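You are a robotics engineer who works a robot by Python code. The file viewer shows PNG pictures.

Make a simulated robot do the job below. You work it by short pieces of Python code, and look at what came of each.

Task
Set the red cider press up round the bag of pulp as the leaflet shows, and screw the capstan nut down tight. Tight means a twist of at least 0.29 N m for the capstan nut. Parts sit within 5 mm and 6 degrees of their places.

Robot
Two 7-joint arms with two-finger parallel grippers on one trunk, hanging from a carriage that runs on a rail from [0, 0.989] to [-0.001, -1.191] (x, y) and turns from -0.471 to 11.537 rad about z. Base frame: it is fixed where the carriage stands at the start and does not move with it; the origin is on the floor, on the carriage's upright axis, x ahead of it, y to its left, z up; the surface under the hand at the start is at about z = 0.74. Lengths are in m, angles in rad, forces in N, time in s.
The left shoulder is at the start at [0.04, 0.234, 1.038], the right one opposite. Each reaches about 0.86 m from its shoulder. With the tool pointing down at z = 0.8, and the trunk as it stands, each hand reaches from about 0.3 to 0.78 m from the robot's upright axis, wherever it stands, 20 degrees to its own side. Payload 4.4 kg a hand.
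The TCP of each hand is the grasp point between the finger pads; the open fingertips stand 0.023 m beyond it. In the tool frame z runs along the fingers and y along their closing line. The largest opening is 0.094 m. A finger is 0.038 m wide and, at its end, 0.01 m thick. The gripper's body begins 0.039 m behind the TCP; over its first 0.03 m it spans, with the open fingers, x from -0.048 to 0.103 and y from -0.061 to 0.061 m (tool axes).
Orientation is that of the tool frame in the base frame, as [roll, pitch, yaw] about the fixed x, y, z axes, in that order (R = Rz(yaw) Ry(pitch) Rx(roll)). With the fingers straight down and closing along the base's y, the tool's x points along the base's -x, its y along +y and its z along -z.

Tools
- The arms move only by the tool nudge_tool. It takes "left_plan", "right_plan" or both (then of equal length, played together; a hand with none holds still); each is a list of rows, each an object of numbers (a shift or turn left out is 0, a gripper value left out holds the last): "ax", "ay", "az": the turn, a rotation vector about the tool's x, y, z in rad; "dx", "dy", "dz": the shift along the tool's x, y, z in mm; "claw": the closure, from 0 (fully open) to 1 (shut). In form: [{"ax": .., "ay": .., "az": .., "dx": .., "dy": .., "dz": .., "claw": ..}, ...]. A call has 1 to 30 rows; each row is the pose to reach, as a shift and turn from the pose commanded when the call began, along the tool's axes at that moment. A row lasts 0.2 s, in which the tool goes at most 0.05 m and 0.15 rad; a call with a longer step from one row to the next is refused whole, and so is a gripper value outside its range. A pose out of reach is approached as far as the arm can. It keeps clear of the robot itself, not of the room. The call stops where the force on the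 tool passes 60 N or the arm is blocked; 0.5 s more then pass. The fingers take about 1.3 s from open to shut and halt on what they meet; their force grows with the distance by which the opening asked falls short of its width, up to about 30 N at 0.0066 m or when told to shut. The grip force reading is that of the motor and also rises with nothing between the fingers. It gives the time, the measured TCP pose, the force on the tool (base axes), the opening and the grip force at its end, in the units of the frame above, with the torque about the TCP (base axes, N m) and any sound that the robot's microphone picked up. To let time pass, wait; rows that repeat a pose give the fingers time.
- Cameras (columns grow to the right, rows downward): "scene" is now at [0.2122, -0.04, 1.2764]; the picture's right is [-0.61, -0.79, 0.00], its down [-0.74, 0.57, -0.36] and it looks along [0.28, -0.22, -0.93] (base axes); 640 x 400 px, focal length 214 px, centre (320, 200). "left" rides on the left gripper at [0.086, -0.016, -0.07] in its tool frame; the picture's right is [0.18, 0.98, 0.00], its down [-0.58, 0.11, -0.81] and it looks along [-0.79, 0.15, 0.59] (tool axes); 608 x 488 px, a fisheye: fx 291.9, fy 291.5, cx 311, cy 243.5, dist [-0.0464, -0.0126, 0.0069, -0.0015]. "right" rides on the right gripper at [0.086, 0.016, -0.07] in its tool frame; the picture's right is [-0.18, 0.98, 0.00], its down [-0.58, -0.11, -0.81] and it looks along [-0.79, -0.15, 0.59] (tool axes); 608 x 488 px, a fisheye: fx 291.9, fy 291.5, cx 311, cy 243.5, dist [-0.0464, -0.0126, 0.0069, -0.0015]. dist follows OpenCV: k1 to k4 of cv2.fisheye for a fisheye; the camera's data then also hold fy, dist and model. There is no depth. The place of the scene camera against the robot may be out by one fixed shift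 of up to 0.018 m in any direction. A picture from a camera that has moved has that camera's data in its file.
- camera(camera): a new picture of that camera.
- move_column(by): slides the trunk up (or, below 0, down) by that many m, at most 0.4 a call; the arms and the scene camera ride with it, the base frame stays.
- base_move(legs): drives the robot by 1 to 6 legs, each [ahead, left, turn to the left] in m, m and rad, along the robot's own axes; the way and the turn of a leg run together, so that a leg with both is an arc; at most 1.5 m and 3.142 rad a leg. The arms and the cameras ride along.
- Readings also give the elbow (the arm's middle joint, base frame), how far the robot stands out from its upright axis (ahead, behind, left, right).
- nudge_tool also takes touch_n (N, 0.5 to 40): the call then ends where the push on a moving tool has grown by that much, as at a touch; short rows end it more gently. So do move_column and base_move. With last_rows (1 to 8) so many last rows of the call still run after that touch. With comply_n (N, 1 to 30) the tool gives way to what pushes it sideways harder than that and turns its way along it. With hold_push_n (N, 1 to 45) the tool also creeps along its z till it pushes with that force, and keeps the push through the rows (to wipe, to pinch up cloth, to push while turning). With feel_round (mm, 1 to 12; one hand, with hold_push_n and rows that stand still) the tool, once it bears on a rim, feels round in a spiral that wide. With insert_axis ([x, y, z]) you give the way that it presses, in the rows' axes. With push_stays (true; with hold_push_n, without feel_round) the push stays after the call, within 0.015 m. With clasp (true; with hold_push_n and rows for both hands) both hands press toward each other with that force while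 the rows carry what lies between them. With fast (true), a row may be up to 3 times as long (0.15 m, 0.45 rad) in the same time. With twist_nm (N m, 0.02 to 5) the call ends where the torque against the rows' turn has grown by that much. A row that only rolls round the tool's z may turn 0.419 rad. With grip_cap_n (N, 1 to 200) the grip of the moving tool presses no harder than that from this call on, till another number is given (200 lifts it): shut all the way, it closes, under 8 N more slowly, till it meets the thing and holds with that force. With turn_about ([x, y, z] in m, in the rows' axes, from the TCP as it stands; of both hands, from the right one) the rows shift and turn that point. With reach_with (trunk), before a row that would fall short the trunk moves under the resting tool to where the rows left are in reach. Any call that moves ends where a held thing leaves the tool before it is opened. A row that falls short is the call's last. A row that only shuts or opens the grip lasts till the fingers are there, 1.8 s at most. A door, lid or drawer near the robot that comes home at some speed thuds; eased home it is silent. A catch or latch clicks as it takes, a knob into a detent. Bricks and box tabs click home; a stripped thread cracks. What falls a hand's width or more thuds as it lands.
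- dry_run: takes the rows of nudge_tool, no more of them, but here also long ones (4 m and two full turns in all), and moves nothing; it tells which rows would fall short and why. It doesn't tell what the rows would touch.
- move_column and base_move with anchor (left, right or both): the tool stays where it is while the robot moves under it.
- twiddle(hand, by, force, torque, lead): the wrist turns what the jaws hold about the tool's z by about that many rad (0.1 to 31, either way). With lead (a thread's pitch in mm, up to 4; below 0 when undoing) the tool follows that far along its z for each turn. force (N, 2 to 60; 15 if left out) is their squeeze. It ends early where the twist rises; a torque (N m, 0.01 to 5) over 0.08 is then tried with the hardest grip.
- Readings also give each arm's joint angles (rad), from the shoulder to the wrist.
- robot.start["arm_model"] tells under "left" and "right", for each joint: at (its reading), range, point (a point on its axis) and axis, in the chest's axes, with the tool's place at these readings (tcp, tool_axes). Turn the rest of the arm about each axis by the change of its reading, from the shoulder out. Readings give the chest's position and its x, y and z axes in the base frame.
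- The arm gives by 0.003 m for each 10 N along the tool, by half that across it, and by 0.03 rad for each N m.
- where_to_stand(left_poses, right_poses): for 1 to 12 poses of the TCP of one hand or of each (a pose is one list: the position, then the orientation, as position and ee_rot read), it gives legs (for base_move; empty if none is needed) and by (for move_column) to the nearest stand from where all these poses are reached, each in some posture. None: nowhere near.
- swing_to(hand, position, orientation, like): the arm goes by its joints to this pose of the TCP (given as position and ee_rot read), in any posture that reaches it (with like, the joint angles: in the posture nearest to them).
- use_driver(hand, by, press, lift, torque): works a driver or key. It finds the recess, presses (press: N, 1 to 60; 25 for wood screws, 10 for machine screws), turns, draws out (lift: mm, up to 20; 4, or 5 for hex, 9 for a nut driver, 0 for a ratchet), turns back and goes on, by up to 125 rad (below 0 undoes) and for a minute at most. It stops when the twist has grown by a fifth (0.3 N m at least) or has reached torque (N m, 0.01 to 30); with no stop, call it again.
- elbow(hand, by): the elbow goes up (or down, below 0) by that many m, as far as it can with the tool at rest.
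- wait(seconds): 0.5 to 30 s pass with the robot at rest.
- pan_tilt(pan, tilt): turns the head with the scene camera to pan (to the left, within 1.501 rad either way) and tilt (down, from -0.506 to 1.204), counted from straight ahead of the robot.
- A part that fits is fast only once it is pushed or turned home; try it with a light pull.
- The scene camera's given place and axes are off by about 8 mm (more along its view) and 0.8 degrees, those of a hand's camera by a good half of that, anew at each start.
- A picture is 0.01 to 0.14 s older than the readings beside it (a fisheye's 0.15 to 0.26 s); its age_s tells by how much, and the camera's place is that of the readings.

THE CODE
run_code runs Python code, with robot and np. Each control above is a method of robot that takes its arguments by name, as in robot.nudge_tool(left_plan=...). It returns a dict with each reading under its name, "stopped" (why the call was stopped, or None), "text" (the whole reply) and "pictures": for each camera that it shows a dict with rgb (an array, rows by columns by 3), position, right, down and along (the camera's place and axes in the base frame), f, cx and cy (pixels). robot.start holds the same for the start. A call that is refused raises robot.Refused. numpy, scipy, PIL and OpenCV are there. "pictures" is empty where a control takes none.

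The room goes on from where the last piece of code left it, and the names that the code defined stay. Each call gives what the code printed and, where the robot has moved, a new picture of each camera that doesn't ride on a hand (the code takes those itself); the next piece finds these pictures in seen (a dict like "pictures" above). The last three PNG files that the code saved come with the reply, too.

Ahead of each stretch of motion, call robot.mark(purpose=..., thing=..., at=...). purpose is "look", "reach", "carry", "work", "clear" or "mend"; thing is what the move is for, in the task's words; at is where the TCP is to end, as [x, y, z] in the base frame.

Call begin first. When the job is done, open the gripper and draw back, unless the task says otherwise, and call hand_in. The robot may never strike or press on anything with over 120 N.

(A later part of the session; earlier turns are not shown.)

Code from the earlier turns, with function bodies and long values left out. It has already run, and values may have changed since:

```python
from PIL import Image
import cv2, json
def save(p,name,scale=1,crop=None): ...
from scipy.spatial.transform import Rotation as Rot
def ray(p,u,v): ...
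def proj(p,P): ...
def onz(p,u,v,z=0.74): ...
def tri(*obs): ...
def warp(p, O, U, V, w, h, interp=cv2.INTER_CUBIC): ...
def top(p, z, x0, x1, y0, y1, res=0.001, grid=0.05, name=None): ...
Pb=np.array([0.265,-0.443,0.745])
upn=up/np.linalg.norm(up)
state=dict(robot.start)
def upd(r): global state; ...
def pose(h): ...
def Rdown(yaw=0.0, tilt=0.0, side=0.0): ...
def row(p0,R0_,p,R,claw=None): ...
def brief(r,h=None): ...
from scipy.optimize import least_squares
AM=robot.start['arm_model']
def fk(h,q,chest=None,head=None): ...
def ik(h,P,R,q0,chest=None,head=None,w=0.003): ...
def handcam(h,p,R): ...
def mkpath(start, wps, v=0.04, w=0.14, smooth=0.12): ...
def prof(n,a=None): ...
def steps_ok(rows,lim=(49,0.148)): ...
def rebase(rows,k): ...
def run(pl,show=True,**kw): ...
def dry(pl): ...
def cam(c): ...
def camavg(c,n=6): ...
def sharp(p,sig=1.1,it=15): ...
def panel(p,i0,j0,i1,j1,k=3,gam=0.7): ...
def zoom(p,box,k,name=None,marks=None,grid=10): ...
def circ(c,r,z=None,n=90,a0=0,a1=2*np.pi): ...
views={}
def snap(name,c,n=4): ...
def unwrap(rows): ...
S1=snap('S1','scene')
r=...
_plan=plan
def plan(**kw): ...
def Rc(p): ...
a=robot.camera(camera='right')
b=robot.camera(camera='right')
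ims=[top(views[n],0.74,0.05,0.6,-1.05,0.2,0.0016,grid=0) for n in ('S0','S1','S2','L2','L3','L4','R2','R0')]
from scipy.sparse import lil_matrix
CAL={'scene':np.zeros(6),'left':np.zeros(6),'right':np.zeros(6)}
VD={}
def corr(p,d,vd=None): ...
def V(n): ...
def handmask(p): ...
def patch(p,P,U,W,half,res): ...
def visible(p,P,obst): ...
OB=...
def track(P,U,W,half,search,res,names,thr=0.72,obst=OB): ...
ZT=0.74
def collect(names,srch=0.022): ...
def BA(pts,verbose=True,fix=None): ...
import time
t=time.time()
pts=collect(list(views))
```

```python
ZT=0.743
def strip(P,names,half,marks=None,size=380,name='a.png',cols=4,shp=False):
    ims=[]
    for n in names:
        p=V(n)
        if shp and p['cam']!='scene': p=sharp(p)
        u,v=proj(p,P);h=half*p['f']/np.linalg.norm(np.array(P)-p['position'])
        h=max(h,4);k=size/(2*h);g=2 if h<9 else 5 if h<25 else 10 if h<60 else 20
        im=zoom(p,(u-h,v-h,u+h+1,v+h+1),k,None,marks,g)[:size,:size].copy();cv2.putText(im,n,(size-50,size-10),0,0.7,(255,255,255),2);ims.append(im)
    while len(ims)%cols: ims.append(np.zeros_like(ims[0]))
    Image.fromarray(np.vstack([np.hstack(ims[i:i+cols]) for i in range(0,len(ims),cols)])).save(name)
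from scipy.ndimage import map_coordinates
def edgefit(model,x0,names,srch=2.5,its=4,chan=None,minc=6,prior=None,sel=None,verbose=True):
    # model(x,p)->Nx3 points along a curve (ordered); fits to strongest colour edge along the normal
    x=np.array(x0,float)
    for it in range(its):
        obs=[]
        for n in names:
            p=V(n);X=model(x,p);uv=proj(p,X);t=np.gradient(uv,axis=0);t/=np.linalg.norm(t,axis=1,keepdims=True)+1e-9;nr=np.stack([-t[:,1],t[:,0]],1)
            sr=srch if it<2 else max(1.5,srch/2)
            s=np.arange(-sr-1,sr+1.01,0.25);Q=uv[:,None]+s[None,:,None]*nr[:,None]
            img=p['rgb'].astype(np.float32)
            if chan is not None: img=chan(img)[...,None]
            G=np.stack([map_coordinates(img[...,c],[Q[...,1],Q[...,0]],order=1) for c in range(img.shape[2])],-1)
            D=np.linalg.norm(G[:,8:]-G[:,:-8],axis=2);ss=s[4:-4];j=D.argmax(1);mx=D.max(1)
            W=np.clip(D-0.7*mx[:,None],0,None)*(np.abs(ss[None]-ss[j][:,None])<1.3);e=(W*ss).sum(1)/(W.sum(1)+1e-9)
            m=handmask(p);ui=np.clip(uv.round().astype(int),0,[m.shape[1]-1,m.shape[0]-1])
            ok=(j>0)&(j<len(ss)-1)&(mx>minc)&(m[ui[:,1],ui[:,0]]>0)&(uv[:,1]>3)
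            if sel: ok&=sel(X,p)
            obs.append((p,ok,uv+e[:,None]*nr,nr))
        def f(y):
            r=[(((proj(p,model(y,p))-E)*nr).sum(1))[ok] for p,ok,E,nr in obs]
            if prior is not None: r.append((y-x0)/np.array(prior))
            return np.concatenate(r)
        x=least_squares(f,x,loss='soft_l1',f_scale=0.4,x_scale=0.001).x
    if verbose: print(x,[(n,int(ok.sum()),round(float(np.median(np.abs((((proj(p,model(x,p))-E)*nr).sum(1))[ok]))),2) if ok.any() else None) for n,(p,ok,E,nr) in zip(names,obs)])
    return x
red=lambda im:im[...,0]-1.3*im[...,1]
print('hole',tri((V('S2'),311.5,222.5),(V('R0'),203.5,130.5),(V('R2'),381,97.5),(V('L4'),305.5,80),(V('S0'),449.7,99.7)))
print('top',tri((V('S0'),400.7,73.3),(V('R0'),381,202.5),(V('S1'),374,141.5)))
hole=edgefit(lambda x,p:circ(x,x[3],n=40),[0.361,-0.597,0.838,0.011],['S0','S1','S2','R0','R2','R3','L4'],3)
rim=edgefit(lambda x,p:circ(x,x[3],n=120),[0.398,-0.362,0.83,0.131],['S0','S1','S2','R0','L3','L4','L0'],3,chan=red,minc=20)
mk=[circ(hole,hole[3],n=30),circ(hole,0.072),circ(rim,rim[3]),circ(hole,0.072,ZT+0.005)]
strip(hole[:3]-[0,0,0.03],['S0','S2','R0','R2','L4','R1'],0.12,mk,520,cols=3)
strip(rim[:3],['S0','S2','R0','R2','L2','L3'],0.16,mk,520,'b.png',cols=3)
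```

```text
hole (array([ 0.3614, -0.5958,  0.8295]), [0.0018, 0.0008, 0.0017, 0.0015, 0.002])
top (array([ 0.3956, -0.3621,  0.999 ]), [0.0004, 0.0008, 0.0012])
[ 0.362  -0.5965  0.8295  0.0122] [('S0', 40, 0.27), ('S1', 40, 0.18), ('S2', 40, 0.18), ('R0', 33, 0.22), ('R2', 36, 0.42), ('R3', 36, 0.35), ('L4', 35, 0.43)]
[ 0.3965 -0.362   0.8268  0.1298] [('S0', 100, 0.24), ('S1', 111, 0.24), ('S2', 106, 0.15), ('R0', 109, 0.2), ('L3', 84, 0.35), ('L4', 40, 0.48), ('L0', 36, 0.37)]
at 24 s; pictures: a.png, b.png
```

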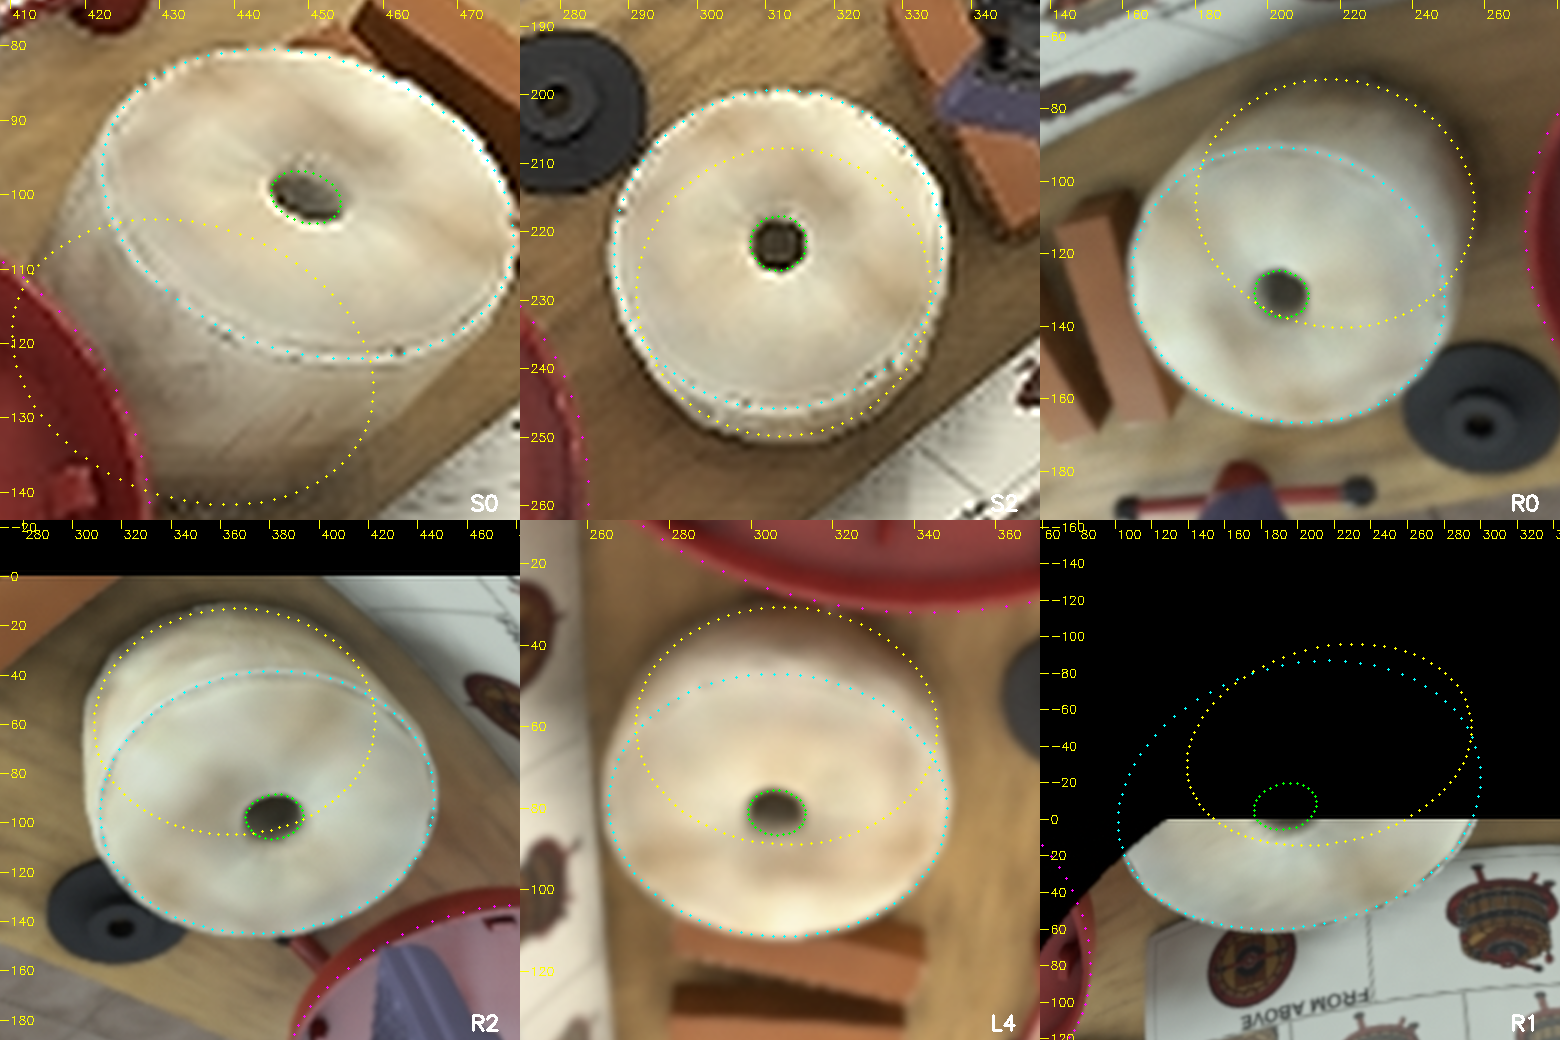

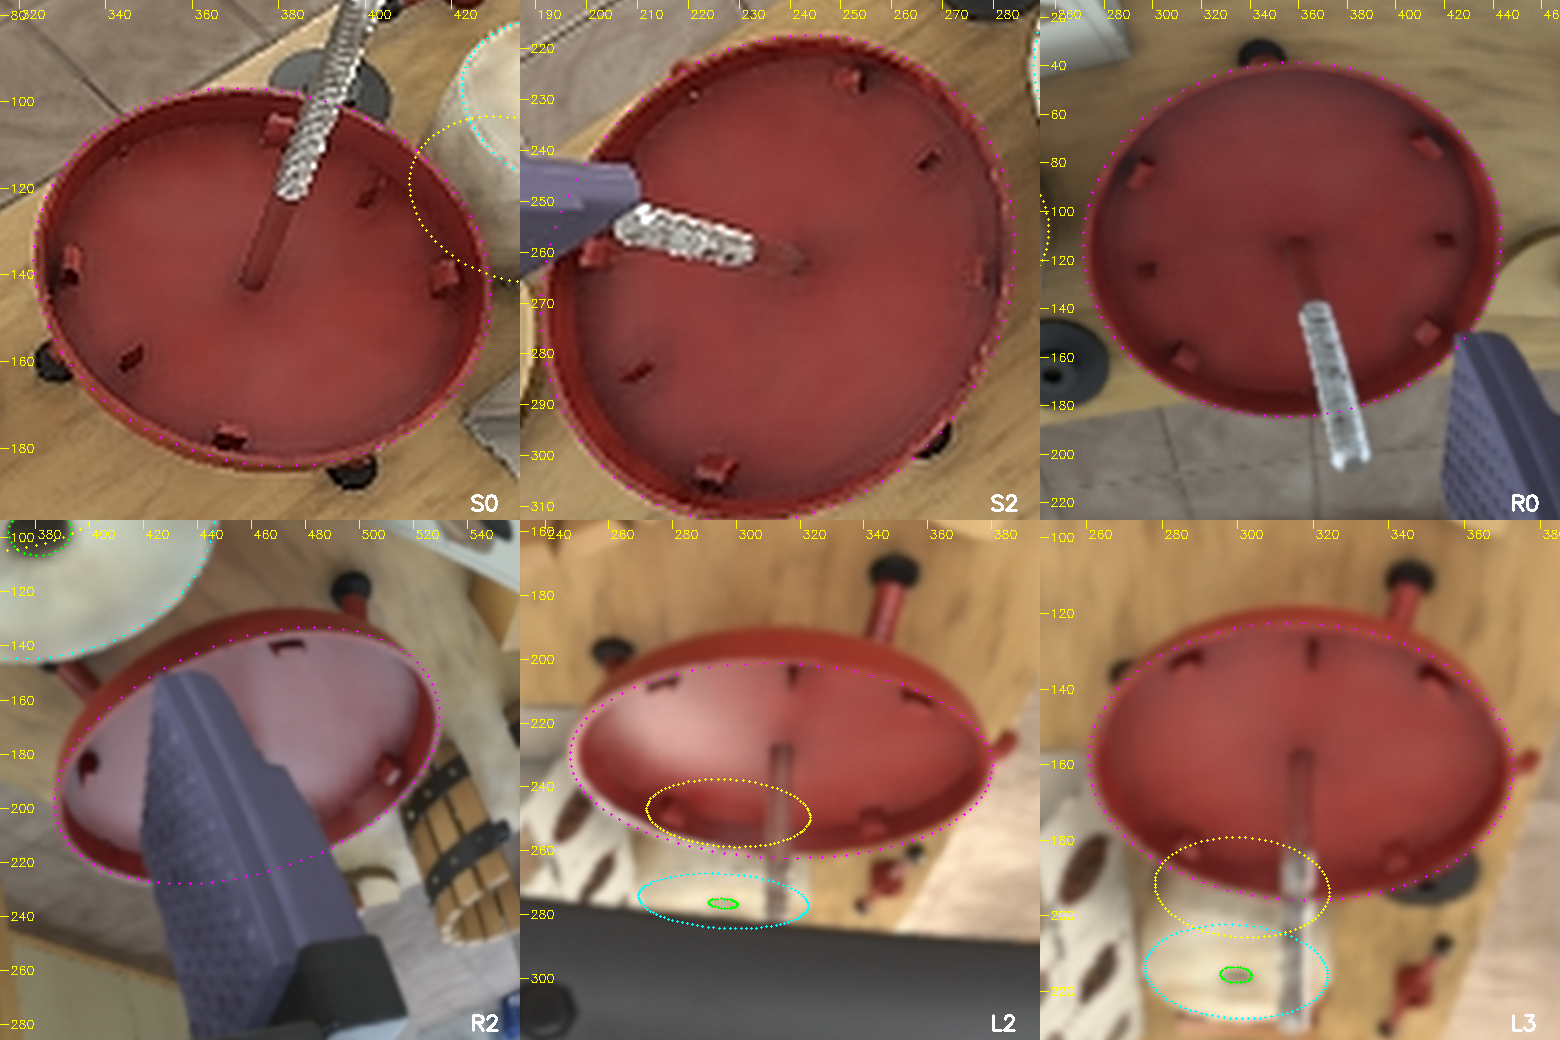

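```python
PC=np.array([0.3962,-0.3620]);bag=np.array([0.362,-0.5965])
def toolcam(h):
    ns=[n for n in views if views[n]['cam']==h]
    pos=np.mean([views[n]['R'].inv().apply(views[n]['position']-views[n]['tcp']) for n in ns],0)
    R=Rot.concatenate([views[n]['R'].inv()*Rc(views[n]) for n in ns]).mean();M=R.as_matrix()
    p=dict(views[ns[0]]);p['position']=pos;p['right'],p['down'],p['along']=M.T
    return corr(p,CAL[h])
def ony(p,u,v,y):
    d=ray(p,u,v);o=np.array(p['position']);return o+d*(y-o[1])/d[1]
tc=toolcam('right');print(tc['position'])
for u,v,y in((200,185,-0.047),(230.5,233,-0.047),(166,289,-0.047),(219,305,-0.047),(424.5,151,0.047),(419,210,0.047),(472,258,0.047)): print(ony(tc,u,v,y)*1000)
tc=toolcam('left');print(tc['position'])
for u,v,y in((205,140,-0.047),(210,203,-0.047),(429,176,0.047),(399,228,0.047)): print(ony(tc,u,v,y)*1000)
u2=(PC-bag)/np.linalg.norm(PC-bag);u3=np.r_[u2,0];yawL=np.arctan2(-u2[1],-u2[0]);yawR=yawL+np.pi;print(yawL,yawR)
def ike(h,P,R,ez,q0=None,chest=None):
    rg=np.array(AM[h]['range']);q0=np.clip(np.array(state[h+'_joint angles'] if q0 is None else q0,float),rg[:,0]+1e-3,rg[:,1]-1e-3)
    def f(q):
        p,r,pt=fk(h,q,chest);return np.r_[p-P,0.2*(r*R.inv()).as_rotvec(),0.05*(pt[3,2]-ez),0.0005*(q-q0)]
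    s=least_squares(f,q0,bounds=(rg[:,0],rg[:,1]),max_nfev=100);e=f(s.x);return s.x,np.linalg.norm(e[:6])
def segd(a,b,P):
    t=np.clip(((P-a)@(b-a))/((b-a)@(b-a)),0,1);return np.linalg.norm(P-(a+t[...,None]*(b-a)),axis=-1).min()
SP=np.array([[PC[0],PC[1],z] for z in np.linspace(0.8,1.0,21)]);LF=np.array([[0.11+0.155*s,y,1.006-0.26*s] for y in np.linspace(-0.885,-0.44,20) for s in np.linspace(0,1,8)])
def clear(h,q=None):
    pt=fk(h,state[h+'_joint angles'] if q is None else q)[2]
    return {k:round(float(min(segd(pt[i],pt[i+1],X) for i in (1,2,3,4))),3) for k,X in(('spindle',SP),('leaflet',LF))}
for h,yw,sg in(('left',yawL,1),('right',yawR,-1)):
  for c,z in((bag,0.818),(bag,1.09),(PC,1.09),(PC,0.875)):
    for ez in(1.2,1.3,1.4):
        q,e=ike(h,np.r_[c,z]+sg*0.084*u3,Rdown(yw,0.13),ez);print(h,c,z,q.round(2),round(e,4),fk(h,q)[2][3].round(3),clear(h,q))
```

```text
[ 0.0884  0.015  -0.0682]
[ 20.2417 -47.      21.2151]
[-14.7871 -47.      22.0184]
[ 20.6752 -47.     -29.1695]
[-16.4777 -47.     -17.4599]
[19.5088 47.     22.8548]
[-14.9135  47.      22.2804]
[ 22.4036  47.     -29.5759]
[ 0.0863 -0.019  -0.0696]
[ 26.3433 -47.      16.4595]
[ -7.3463 -47.      16.597 ]
[18.8787 47.     26.0389]
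[-17.5525  47.      24.9518]
-1.7156175241656622 1.425975129424131
left [ 0.362  -0.5965] 0.818 [ 1.55 -0.   -2.32  1.76  1.34 -0.72  0.16] 0.0 [ 0.414 -0.254  1.199] {'spindle': 0.073, 'leaflet': 0.216}
left [ 0.362  -0.5965] 0.818 [ 1.73 -0.21 -2.57  1.76  1.49 -0.41  0.25] 0.0001 [ 0.402 -0.326  1.259] {'spindle': 0.104, 'leaflet': 0.216}
left [ 0.362  -0.5965] 0.818 [ 1.73 -0.21 -2.57  1.76  1.49 -0.41  0.25] 0.0004 [ 0.402 -0.326  1.259] {'spindle': 0.104, 'leaflet': 0.216}
left [ 0.362  -0.5965] 1.09 [ 1.48  0.24 -1.42  2.02  1.54 -1.6   0.06] 0.0 [ 0.411 -0.171  1.2  ] {'spindle': 0.227, 'leaflet': 0.312}
left [ 0.362  -0.5965] 1.09 [ 1.78  0.24 -1.71  2.02  1.71 -1.28  0.04] 0.0 [ 0.405 -0.171  1.3  ] {'spindle': 0.269, 'leaflet': 0.314}
left [ 0.362  -0.5965] 1.09 [ 2.08  0.15 -2.01  2.02  1.93 -0.93 -0.06] 0.0 [ 0.374 -0.201  1.399] {'spindle': 0.283, 'leaflet': 0.314}
left [ 0.3962 -0.362 ] 1.09 [ 1.43  0.9  -1.33  2.21  1.63 -1.61 -0.4 ] 0.0 [0.297 0.044 1.2  ] {'spindle': 0.272, 'leaflet': 0.314}
left [ 0.3962 -0.362 ] 1.09 [ 1.88  0.89 -1.88  2.21  1.75 -1.29 -0.44] 0.0 [0.291 0.042 1.299] {'spindle': 0.272, 'leaflet': 0.314}
left [ 0.3962 -0.362 ] 1.09 [ 2.26  0.73 -2.35  2.21  1.92 -0.96 -0.54] 0.0 [0.282 0.003 1.399] {'spindle': 0.272, 'leaflet': 0.314}
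left [ 0.3962 -0.362 ] 0.875 [ 1.53  0.77 -2.13  2.05  1.3  -0.95 -0.37] 0.0 [0.327 0.012 1.199] {'spindle': 0.111, 'leaflet': 0.314}
left [ 0.3962 -0.362 ] 0.875 [ 1.83  0.53 -2.57  2.05  1.39 -0.58 -0.25] 0.0 [ 0.367 -0.054  1.287] {'spindle': 0.111, 'leaflet': 0.314}
left [ 0.3962 -0.362 ] 0.875 [ 1.83  0.53 -2.57  2.05  1.39 -0.58 -0.25] 0.0002 [ 0.367 -0.054  1.287] {'spindle': 0.111, 'leaflet': 0.314}
right [ 0.362  -0.5965] 0.818 [ 1.55  0.76 -2.42  2.13  0.97 -0.76  0.18] 0.0 [ 0.324 -0.942  1.198] {'spindle': 0.342, 'leaflet': 0.19}
right [ 0.362  -0.5965] 0.818 [ 1.64  0.66 -2.57  2.13  0.93 -0.64  0.3 ] 0.0002 [ 0.346 -0.916  1.225] {'spindle': 0.342, 'leaflet': 0.19}
right [ 0.362  -0.5965] 0.818 [ 1.64  0.66 -2.57  2.13  0.93 -0.64  0.3 ] 0.0004 [ 0.346 -0.916  1.225] {'spindle': 0.342, 'leaflet': 0.19}
right [ 0.362  -0.5965] 1.09 [ 1.39  1.05 -1.28  2.42  1.62 -1.6  -0.06] 0.0 [ 0.249 -1.008  1.199] {'spindle': 0.424, 'leaflet': 0.209}
right [ 0.362  -0.5965] 1.09 [ 1.95  1.04 -1.93  2.42  1.69 -1.28 -0.09] 0.0 [ 0.242 -1.006  1.298] {'spindle': 0.424, 'leaflet': 0.233}
right [ 0.362  -0.5965] 1.09 [ 2.38  0.86 -2.44  2.42  1.79 -0.95 -0.15] 0.0 [ 0.235 -0.97   1.398] {'spindle': 0.424, 'leaflet': 0.233}
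right [ 0.3962 -0.362 ] 1.09 [ 1.48  0.32 -1.41  2.07  1.52 -1.61  0.31] 0.0 [ 0.403 -0.788  1.2  ] {'spindle': 0.272, 'leaflet': 0.215}
right [ 0.3962 -0.362 ] 1.09 [ 1.78  0.33 -1.72  2.07  1.67 -1.28  0.3 ] 0.0 [ 0.397 -0.789  1.299] {'spindle': 0.272, 'leaflet': 0.232}
right [ 0.3962 -0.362 ] 1.09 [ 2.08  0.23 -2.03  2.07  1.87 -0.94  0.22] 0.0 [ 0.369 -0.757  1.399] {'spindle': 0.272, 'leaflet': 0.233}
right [ 0.3962 -0.362 ] 0.875 [ 1.54  0.2  -2.12  1.92  1.27 -0.95  0.39] 0.0 [ 0.411 -0.748  1.199] {'spindle': 0.111, 'leaflet': 0.22}
right [ 0.3962 -0.362 ] 0.875 [ 1.82 -0.05 -2.47  1.92  1.42 -0.52  0.53] 0.0 [ 0.407 -0.659  1.298] {'spindle': 0.111, 'leaflet': 0.233}
right [ 0.3962 -0.362 ] 0.875 [ 1.9  -0.15 -2.57  1.92  1.47 -0.38  0.57] 0.0002 [ 0.396 -0.624  1.322] {'spindle': 0.111, 'leaflet': 0.233}
at 24 s; pictures: none, as the robot has not moved
```

```python
def medimg(ns):
    p=dict(views[ns[0]]);p['rgb']=np.mean([views[n]['rgb'] for n in ns],0).astype(np.uint8);return sharp(p,1.0,8)
a=medimg(['R2','R3','R1']);b=medimg(['L0','L3','L4'])
Image.fromarray(np.hstack([zoom(a,(170,170,245,260),10),zoom(a,(400,135,475,225),10)])).save('a.png')
Image.fromarray(np.hstack([zoom(b,(160,125,235,215),10),zoom(b,(385,160,460,250),10)])).save('b.png')
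```

```text
at 24 s; pictures: a.png, b.png
```

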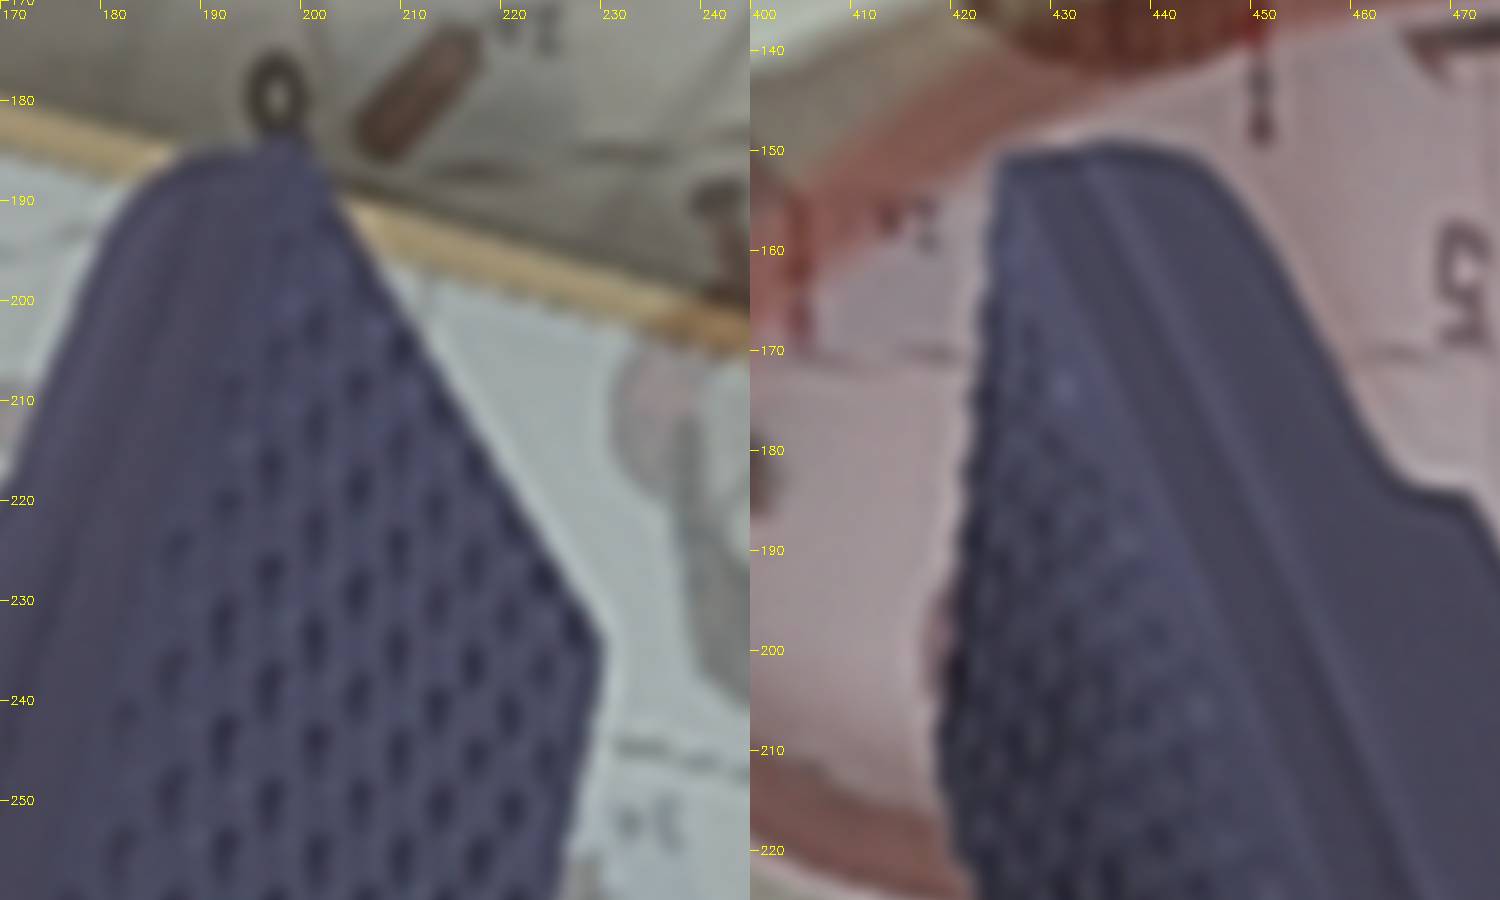

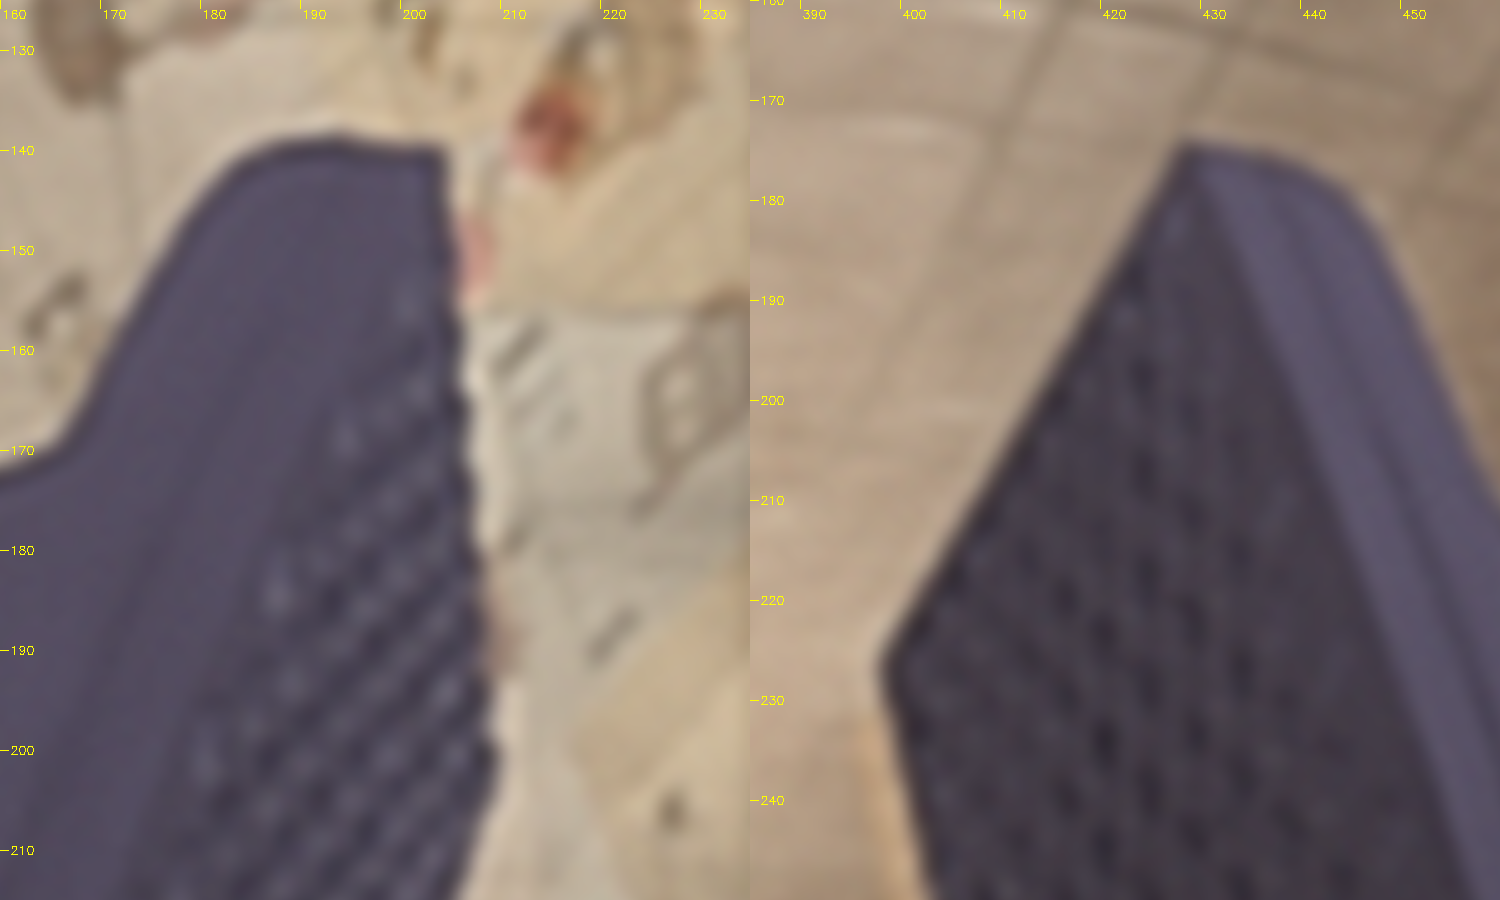

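```python
import inspect
def nomcam(h):
    ns=[n for n in views if views[n]['cam']==h]
    R=Rot.concatenate([views[n]['R'].inv()*Rc(views[n]) for n in ns]).mean();M=R.as_matrix()
    p={k:v for k,v in views[ns[0]].items() if k!='_c'};p['position']=np.array([0.086,-0.016 if h=='left' else 0.016,-0.0695]);p['right'],p['down'],p['along']=M.T
    return p
NOM={h:nomcam(h) for h in('left','right')}
FC={'right':np.array([(200.3,184),(230.6,234.5),(424.7,150.2),(418.4,209)]),'left':np.array([(204.6,139.3),(210,201.5),(428,173.6),(397.6,226)])}
def ffin(x):
    w,x0,zt,g=x[12:];C=np.array([[x0+w,-g,zt],[x0-w,-g,zt],[x0+w,g,zt],[x0-w,g,zt]])
    r=[((proj(corr(NOM[h],x[6*i:6*i+6]),C)-FC[h])/0.6).ravel() for i,h in enumerate(('left','right'))]
    return np.concatenate(r+[x[:12]/np.tile(np.r_[[0.004]*3,[0.007]*3],2),(x[12:]-[0.0183,0,0.0227,0.0471])/[0.001,0.001,0.0007,0.0006]])
s=least_squares(ffin,np.r_[np.zeros(12),0.018,0,0.0225,0.047],x_scale=0.001);print(s.x*1000,s.fun[:16].round(1))
C=np.linalg.inv(s.jac.T@s.jac)[:12,:12];PRI=(s.x[:12].copy(),np.linalg.cholesky(np.linalg.inv(C)).T)
def fuse(p):
    if p['cam']=='scene' or p.get('fused'): return
    N=NOM[p['cam']];pos=p['tcp']+p['R'].apply(N['position']);R=p['R']*Rc(N)
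    p['position']=(p['position']+pos)/2;M=Rot.concatenate([R,Rc(p)]).mean().as_matrix();p['right'],p['down'],p['along']=M.T;p['fused']=True
for p in views.values(): fuse(p)
_snap=snap
def snap(name,c,n=4):
    p=_snap(name,c,n);fuse(p);VD.pop(name,None);return p
from scipy.optimize._numdiff import approx_derivative,group_columns
from scipy.sparse.linalg import spsolve
from scipy.sparse import diags
def BA(pts,verbose=True,zprior=(0.74,0.005)):
    names=sorted({n for p in pts for n in p[2]});cs=['scene','left','right'];nv=len(names);o1=18;o2=o1+6*nv;o3=o2+4
    idx={n:[(i,p[2][n]) for i,p in enumerate(pts) if n in p[2]] for n in names}
    I={n:np.array([a for a,b in idx[n]]) for n in names};UV={n:np.array([b for a,b in idx[n]]) for n in names}
    kind=np.array([p[1] for p in pts]);nl=np.cross([0,1,0],upn)
    def f(x):
        X=x[o3:].reshape(-1,3);r=[]
        for k,n in enumerate(names):
            c=cs.index(views[n]['cam']);p=corr(views[n],x[6*c:6*c+6],x[o1+6*k:o1+6*k+6])
            e=(proj(p,X[I[n]])-UV[n])/0.3;m=np.linalg.norm(e,axis=1,keepdims=True)+1e-9
            r.append((e*np.sqrt(4*np.log1p(m*m/4))/m).ravel())
        pl=np.where(kind=='table',(X[:,2]-x[o2])/0.001,0)+np.where(kind=='floor',X[:,2]/0.004,0)+np.where(kind=='leaf',((X-Pb)@nl-x[o2+1]-x[o2+2]*((X-Pb)@upn)-x[o2+3]*(X[:,1]+0.66))/0.001,0)
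        r+= [pl,x[:6]/0.012,PRI[1]@(x[6:18]-PRI[0]),(x[o1:o2].reshape(-1,6)/np.r_[[0.0007]*3,[0.002]*3]).ravel(),[(x[o2]-zprior[0])/zprior[1]]]
        return np.concatenate(r)
    x0=np.r_[np.concatenate([CAL[c] for c in cs]),np.concatenate([VD.get(n,np.zeros(6)) for n in names]),ZT,0,0,0,np.ravel([p[0] for p in pts])]
    m=len(f(x0));Sp=lil_matrix((m,len(x0)),dtype=int);r0=0
    for k,n in enumerate(names):
        c=cs.index(views[n]['cam'])
        for i in I[n]:
            Sp[r0:r0+2,6*c:6*c+6]=1;Sp[r0:r0+2,o1+6*k:o1+6*k+6]=1;Sp[r0:r0+2,o3+3*i:o3+3*i+3]=1;r0+=2
    for i in range(len(pts)): Sp[r0,o2:o3]=1;Sp[r0,o3+3*i:o3+3*i+3]=1;r0+=1
    for i in range(o2+1): Sp[r0+i,i]=1
    Sp[r0+6:r0+18,6:18]=1
    Sp=Sp.tocsr();g=group_columns(Sp);x=x0;lam=1e-6;r=f(x)
    for it in range(80):
        J=approx_derivative(f,x,method='2-point',abs_step=1e-7,sparsity=(Sp,g),f0=r).tocsc();H=(J.T@J).tocsc();gr=J.T@r
        while lam<1e6:
            dx=-spsolve(H+lam*diags(H.diagonal()+1),gr);r2=f(x+dx)
            if r2@r2<r@r: break
            lam*=5
        else: break
        dn=r@r-r2@r2;x=x+dx;r=r2;lam=max(lam/5,1e-9)
        if dn<0.01: break
    for c in range(3): CAL[cs[c]]=x[6*c:6*c+6]
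    for k,n in enumerate(names): VD[n]=x[o1+6*k:o1+6*k+6]
    X=x[o3:].reshape(-1,3)
    for p,Xi in zip(pts,X): p[0]=Xi
    if verbose:
        cov=np.linalg.inv(H.toarray());print('it',it,'plane',x[o2:o3],'sd zt',np.sqrt(cov[o2,o2]).round(4))
        for c in range(3): print(cs[c],CAL[cs[c]]*1000,'sd',(np.sqrt(np.diag(cov)[6*c:6*c+6])*1000).round(1))
        for n in names: print(n,len(I[n]),np.median(np.linalg.norm(proj(V(n),X[I[n]])-UV[n],axis=1)).round(2),(VD[n]*1000).round(1))
    return x[o2:o3]
pts=collect(list(views),0.012);print(len(pts));ZT=BA(pts)[0]
hole=edgefit(lambda x,p:circ(x,x[3],n=40),hole,['S0','S1','S2','R0','R2','R3','L4'],3)
rim=edgefit(lambda x,p:circ(x,x[3],n=120),rim,['S0','S1','S2','R0','L3','L4','L0'],3,chan=red,minc=20)
print('top',tri((V('S0'),400.7,73.3),(V('R0'),381,202.5),(V('S1'),374,141.5)))
```

```text
[-0.9165  2.9811  1.1403  2.8359 -3.3617 -2.2083 -1.9691 -1.7338  0.416   0.0937  2.2901  9.7639 17.9706  0.1102 22.7026 47.2157] [ 0.3  0.2 -0.7  0.2  0.2  0.7 -0.  -1.1 -0.2  0.2  0.5 -1.  -0.2 -0.7  0.1  1.6]
174
it 28 plane [0.7421 0.0019 0.0088 0.0003] sd zt 0.0009
scene [ 2.6945 -1.4073 10.2718 -0.6543  3.762  -0.27  ] sd [0.7 0.8 1.1 1.5 1.4 1.5]
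left [-1.009   2.8288 -1.208   3.5718 -2.894  -0.18  ] sd [0.3 0.8 0.7 1.2 1.3 1.2]
right [-0.9294 -1.434  -1.1412  5.4077 -5.6747  4.2561] sd [0.3 0.8 0.6 1.4 1.5 1.1]
L0 35 0.08 [ 0.2 -1.5 -0.  -1.2  1.  -1.3]
L2 28 0.07 [-0.2  1.2 -0.4 -1.  -1.8 -0.3]
L3 45 0.08 [ 0.2  0.5  0.3 -0.2  0.8 -0.5]
L4 69 0.1 [-0.8  0.1 -0.   1.1  1.1 -0.4]
R0 53 0.16 [-0.  -0.1  0.1 -2.5 -0.5  1.2]
R1 29 0.07 [-0.4  0.1  0.3  2.9  1.1  2.1]
R2 39 0.32 [ 0.5  0.7  0.7 -1.3  2.7 -6.4]
R3 41 0.3 [ 0.6 -1.  -1.1  2.1  0.2  2.3]
S0 82 0.08 [ 0.1  0.1  0.  -0.3  0.2  0.1]
S1 87 0.07 [-0.1 -0.8 -0.3  0.2 -0.4  0. ]
S2 95 0.08 [-0.   0.6  0.3 -0.   0.3 -0.2]
[ 0.3628 -0.5965  0.8297  0.0124] [('S0', 40, 0.34), ('S1', 40, 0.17), ('S2', 40, 0.18), ('R0', 33, 0.2), ('R2', 40, 0.29), ('R3', 40, 0.3), ('L4', 36, 0.29)]
[ 0.3975 -0.3615  0.8276  0.1299] [('S0', 98, 0.21), ('S1', 112, 0.25), ('S2', 107, 0.15), ('R0', 109, 0.18), ('L3', 84, 0.33), ('L4', 40, 0.36), ('L0', 34, 0.42)]
top (array([ 0.3964, -0.3615,  1.    ]), [0.0004, 0.0007, 0.0011])
at 24 s; pictures: none, as the robot has not moved
```

```python
PC=np.array([0.397,-0.3615]);bag=np.array([0.3628,-0.5965])
u2=(PC-bag)/np.linalg.norm(PC-bag);u3=np.r_[u2,0];yawL=np.arctan2(-u2[1],-u2[0]);yawR=yawL+np.pi
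RL=Rdown(yawL,0.13);RR=Rdown(yawR,0.13)
pL=np.r_[bag,0.95]+0.086*u3;pR=np.r_[bag,0.95]-0.089*u3
robot.mark(purpose='reach',thing='bag of pulp',at=list(pR))
r=upd(robot.elbow(hand='right',by=0.2));brief(r,'right')
pl=plan(left=[(pL+[0,0.02,0.17],RL),(pL,RL)],right=[(pR,RR)],v=0.035)
if dry(pl):
    run(pl);print(clear('left'),clear('right'))
    snap('L5','left');snap('R4','right');snap('S3','scene');save(views['L5'],'l.png',1.5);save(views['R4'],'r.png',1.5)
```

```text
t 26.9 stopped: None
  right [0.349, -0.6942, 1.0212] [3.14, 0.201, -2.344] F [0.3, 0.4, 0.2] T [0.01, 0.03, -0.03] gap 0.0941 gf 0.0 
     q [1.852, 1.086, -2.091, 2.471, 1.323, -1.134, 0.609] elb [0.2345, -1.0178, 1.274]
10 rows: every row is in reach
t 29.2 stopped: None
  left [0.3751, -0.5114, 0.9513] [3.14, 0.13, 1.43] F [-0.7, -0.7, 0.5] T [0.03, 0.0, -0.02] gap 0.0942 gf 0.1 
     q [1.292, 0.264, -1.627, 1.967, 1.271, -1.428, 0.002] elb [0.3967, -0.1638, 1.1253]
  right [0.3515, -0.6852, 0.9518] [3.14, 0.131, -1.717] F [0.1, -0.7, -0.9] T [0.01, 0.02, -0.02] gap 0.0941 gf 0.1 
     q [1.696, 0.979, -2.147, 2.351, 1.279, -1.058, -0.019] elb [0.271, -0.9963, 1.2397]
  >> left joints allow a turn about the tool's z of: [2.967, -3.316]
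  >> right joints allow a turn about the tool's z of: [2.967, -2.967]
{'spindle': 0.114, 'leaflet': 0.285} {'spindle': 0.365, 'leaflet': 0.23}
at 29 s; pictures: scene, l.png, r.png
```

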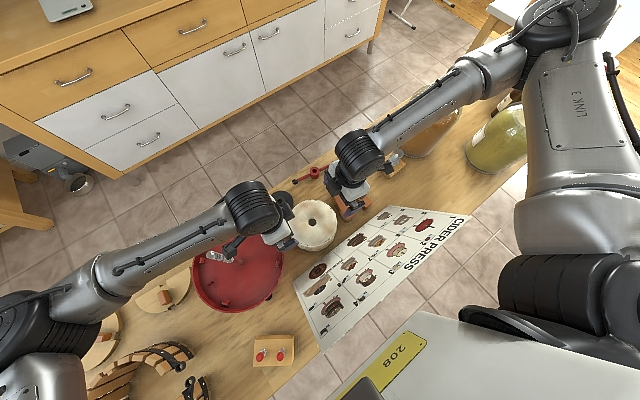

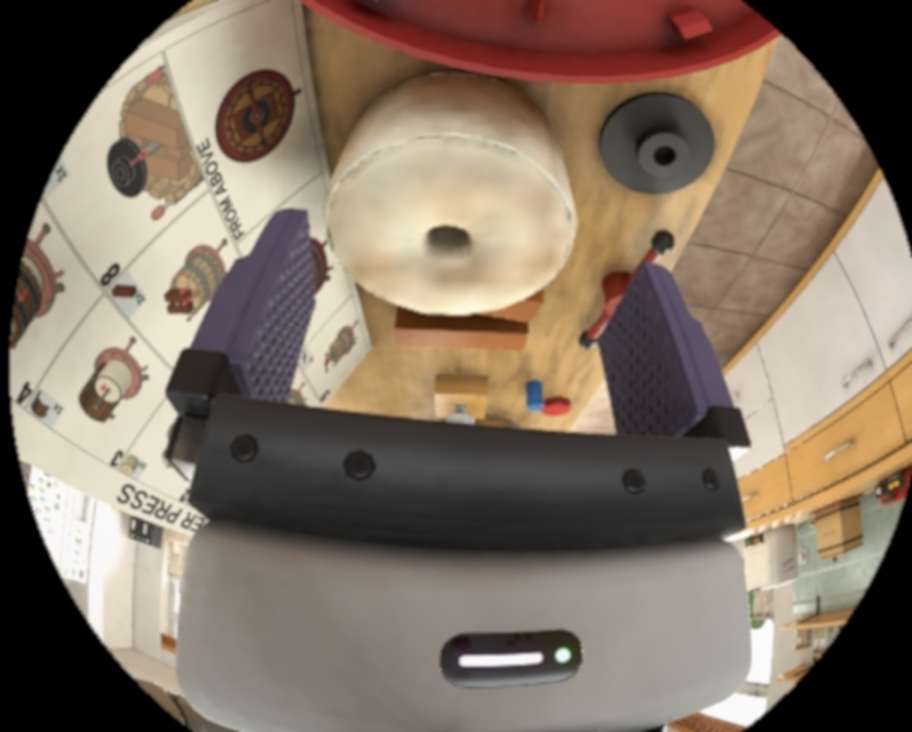

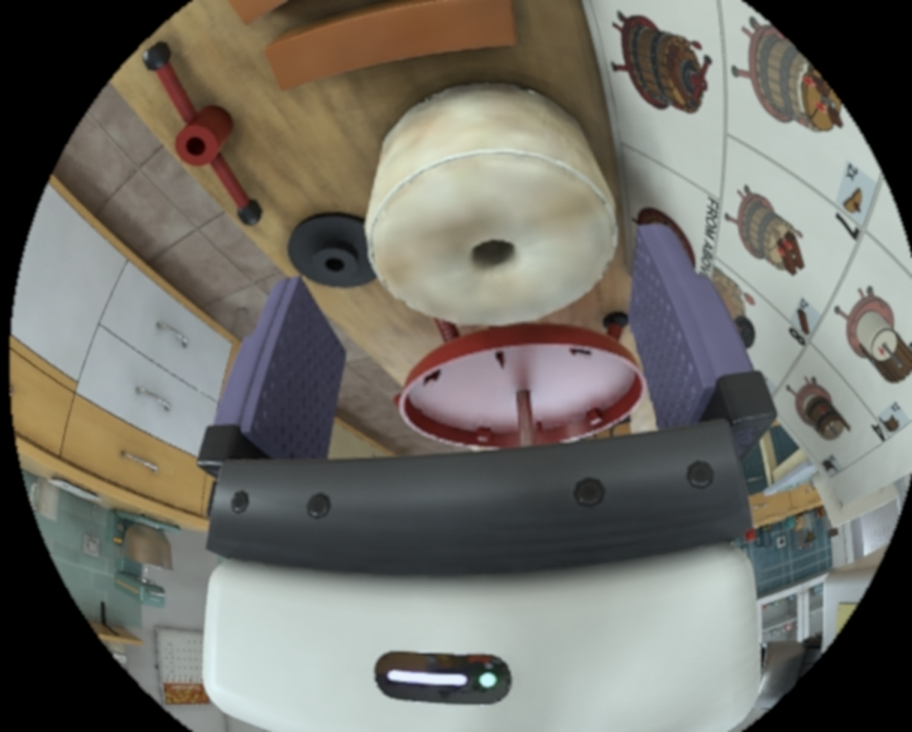

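```python
r=upd(robot.elbow(hand='left',by=0.22));brief(r,'left');print(clear('left'))
snap('L6','left')
pts=collect(list(views),0.012);print(len(pts));ZT=BA(pts)[0]
hole=edgefit(lambda x,p:circ(x,x[3],n=40),hole,['S0','S1','S2','R0','R2','R3','L4','L5','L6','R4'],3)
rim=edgefit(lambda x,p:circ(x,x[3],n=120),rim,['S0','S1','S2','R0','L3','L4','L0','L5','L6'],3,chan=red,minc=20)
def fingers(p,R,g=0.094,z=0.023,th=0.01):
    o=[]
    for s in(1,-1):
        c=np.array([[-0.019,s*g/2,z],[0.019,s*g/2,z],[0.019,s*(g/2+th),z],[-0.019,s*(g/2+th),z],[-0.019,s*g/2,z]])
        o+=[a+(b-a)*t for a,b in zip(c[:-1],c[1:]) for t in np.linspace(0,1,8)]
    return np.array(p)+R.apply(np.array(o))
gL=np.r_[bag,0.82]+0.086*u3;gR=np.r_[bag,0.82]-0.089*u3
mk=[np.r_[fingers(gL,RL,z=-0.008),fingers(gR,RR,z=-0.008)],circ(hole,0.072),circ(rim,0.131,n=300),circ(hole,0.076,0.797),np.r_[fingers(gL,RL),fingers(gR,RR)]]
zoom(V('L6'),(190,0,480,220),5,'a.png',mk);zoom(V('R4'),(220,40,440,240),5,'b.png',mk)
```

```text
t 30.8 stopped: None
  left [0.3751, -0.5114, 0.9514] [3.14, 0.13, 1.43] F [0.5, 0.6, -0.6] T [-0.02, 0.01, 0.02] gap 0.0942 gf 0.0 
     q [1.943, -0.016, -2.307, 1.969, 1.684, -0.634, 0.087] elb [0.3946, -0.2603, 1.3444]
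{'spindle': 0.171, 'leaflet': 0.284}
190
it 20 plane [0.7434 0.0025 0.0093 0.0006] sd zt 0.0009
scene [ 1.5118 -1.2326 10.2939  0.0384  5.1604 -0.8084] sd [0.6 0.7 1.  1.3 1.2 1.3]
left [-0.9317  3.1835 -0.7476  3.1951 -3.6008 -0.7007] sd [0.2 0.7 0.6 1.1 1.2 1.1]
right [-0.9897 -1.088  -0.6686  5.4411 -5.0654  4.9635] sd [0.3 0.7 0.6 1.3 1.4 1.1]
L0 35 0.07 [ 0.2 -0.3  0.  -2.   2.  -1.6]
L2 25 0.05 [-0.2  0.5 -0.1 -1.  -2.3  0.6]
L3 45 0.08 [ 0.2  0.3  0.  -0.3 -0.   0.1]
L4 61 0.1 [-0.6  0.5 -0.1  0.9  0.1 -0.4]
L5 35 0.15 [-0.7 -0.1  1.2 -1.2  1.5 -0.3]
L6 35 0.15 [-0.2 -0.  -0.3 -0.5 -0.2  0.1]
R0 44 0.19 [-0.  -0.8 -0.2 -2.5 -0.5  1. ]
R1 29 0.07 [0.2 0.1 0.5 3.  0.5 2. ]
R2 28 0.23 [ 0.6  0.3 -0.2  0.7  2.1 -5.8]
R3 29 0.17 [ 0.6 -0.8 -0.6 -0.4  0.5  1.4]
R4 10 0.09 [-0.3  0.3 -0.2 -0.   0.4 -0.1]
S0 71 0.07 [ 0.2 -0.2  0.  -0.3  0.2  0.2]
S1 71 0.06 [ 0.1 -0.4  0.  -0.  -0.2  0. ]
S2 119 0.05 [-0.1  0.3  0.1  0.  -0.1 -0.3]
S3 118 0.07 [-0.2  0.3 -0.1  0.2  0.2 -0. ]
[ 0.3629 -0.5967  0.8303  0.0122] [('S0', 40, 0.38), ('S1', 40, 0.18), ('S2', 40, 0.15), ('R0', 33, 0.15), ('R2', 40, 0.3), ('R3', 38, 0.39), ('L4', 38, 0.27), ('L5', 26, 0.36), ('L6', 25, 0.37), ('R4', 26, 0.65)]
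[ 0.3978 -0.3619  0.8276  0.13  ] [('S0', 99, 0.2), ('S1', 110, 0.22), ('S2', 107, 0.2), ('R0', 109, 0.26), ('L3', 85, 0.36), ('L4', 40, 0.34), ('L0', 34, 0.36), ('L5', 23, 0.68), ('L6', 31, 0.7)]
at 31 s; pictures: scene, a.png, b.png
```

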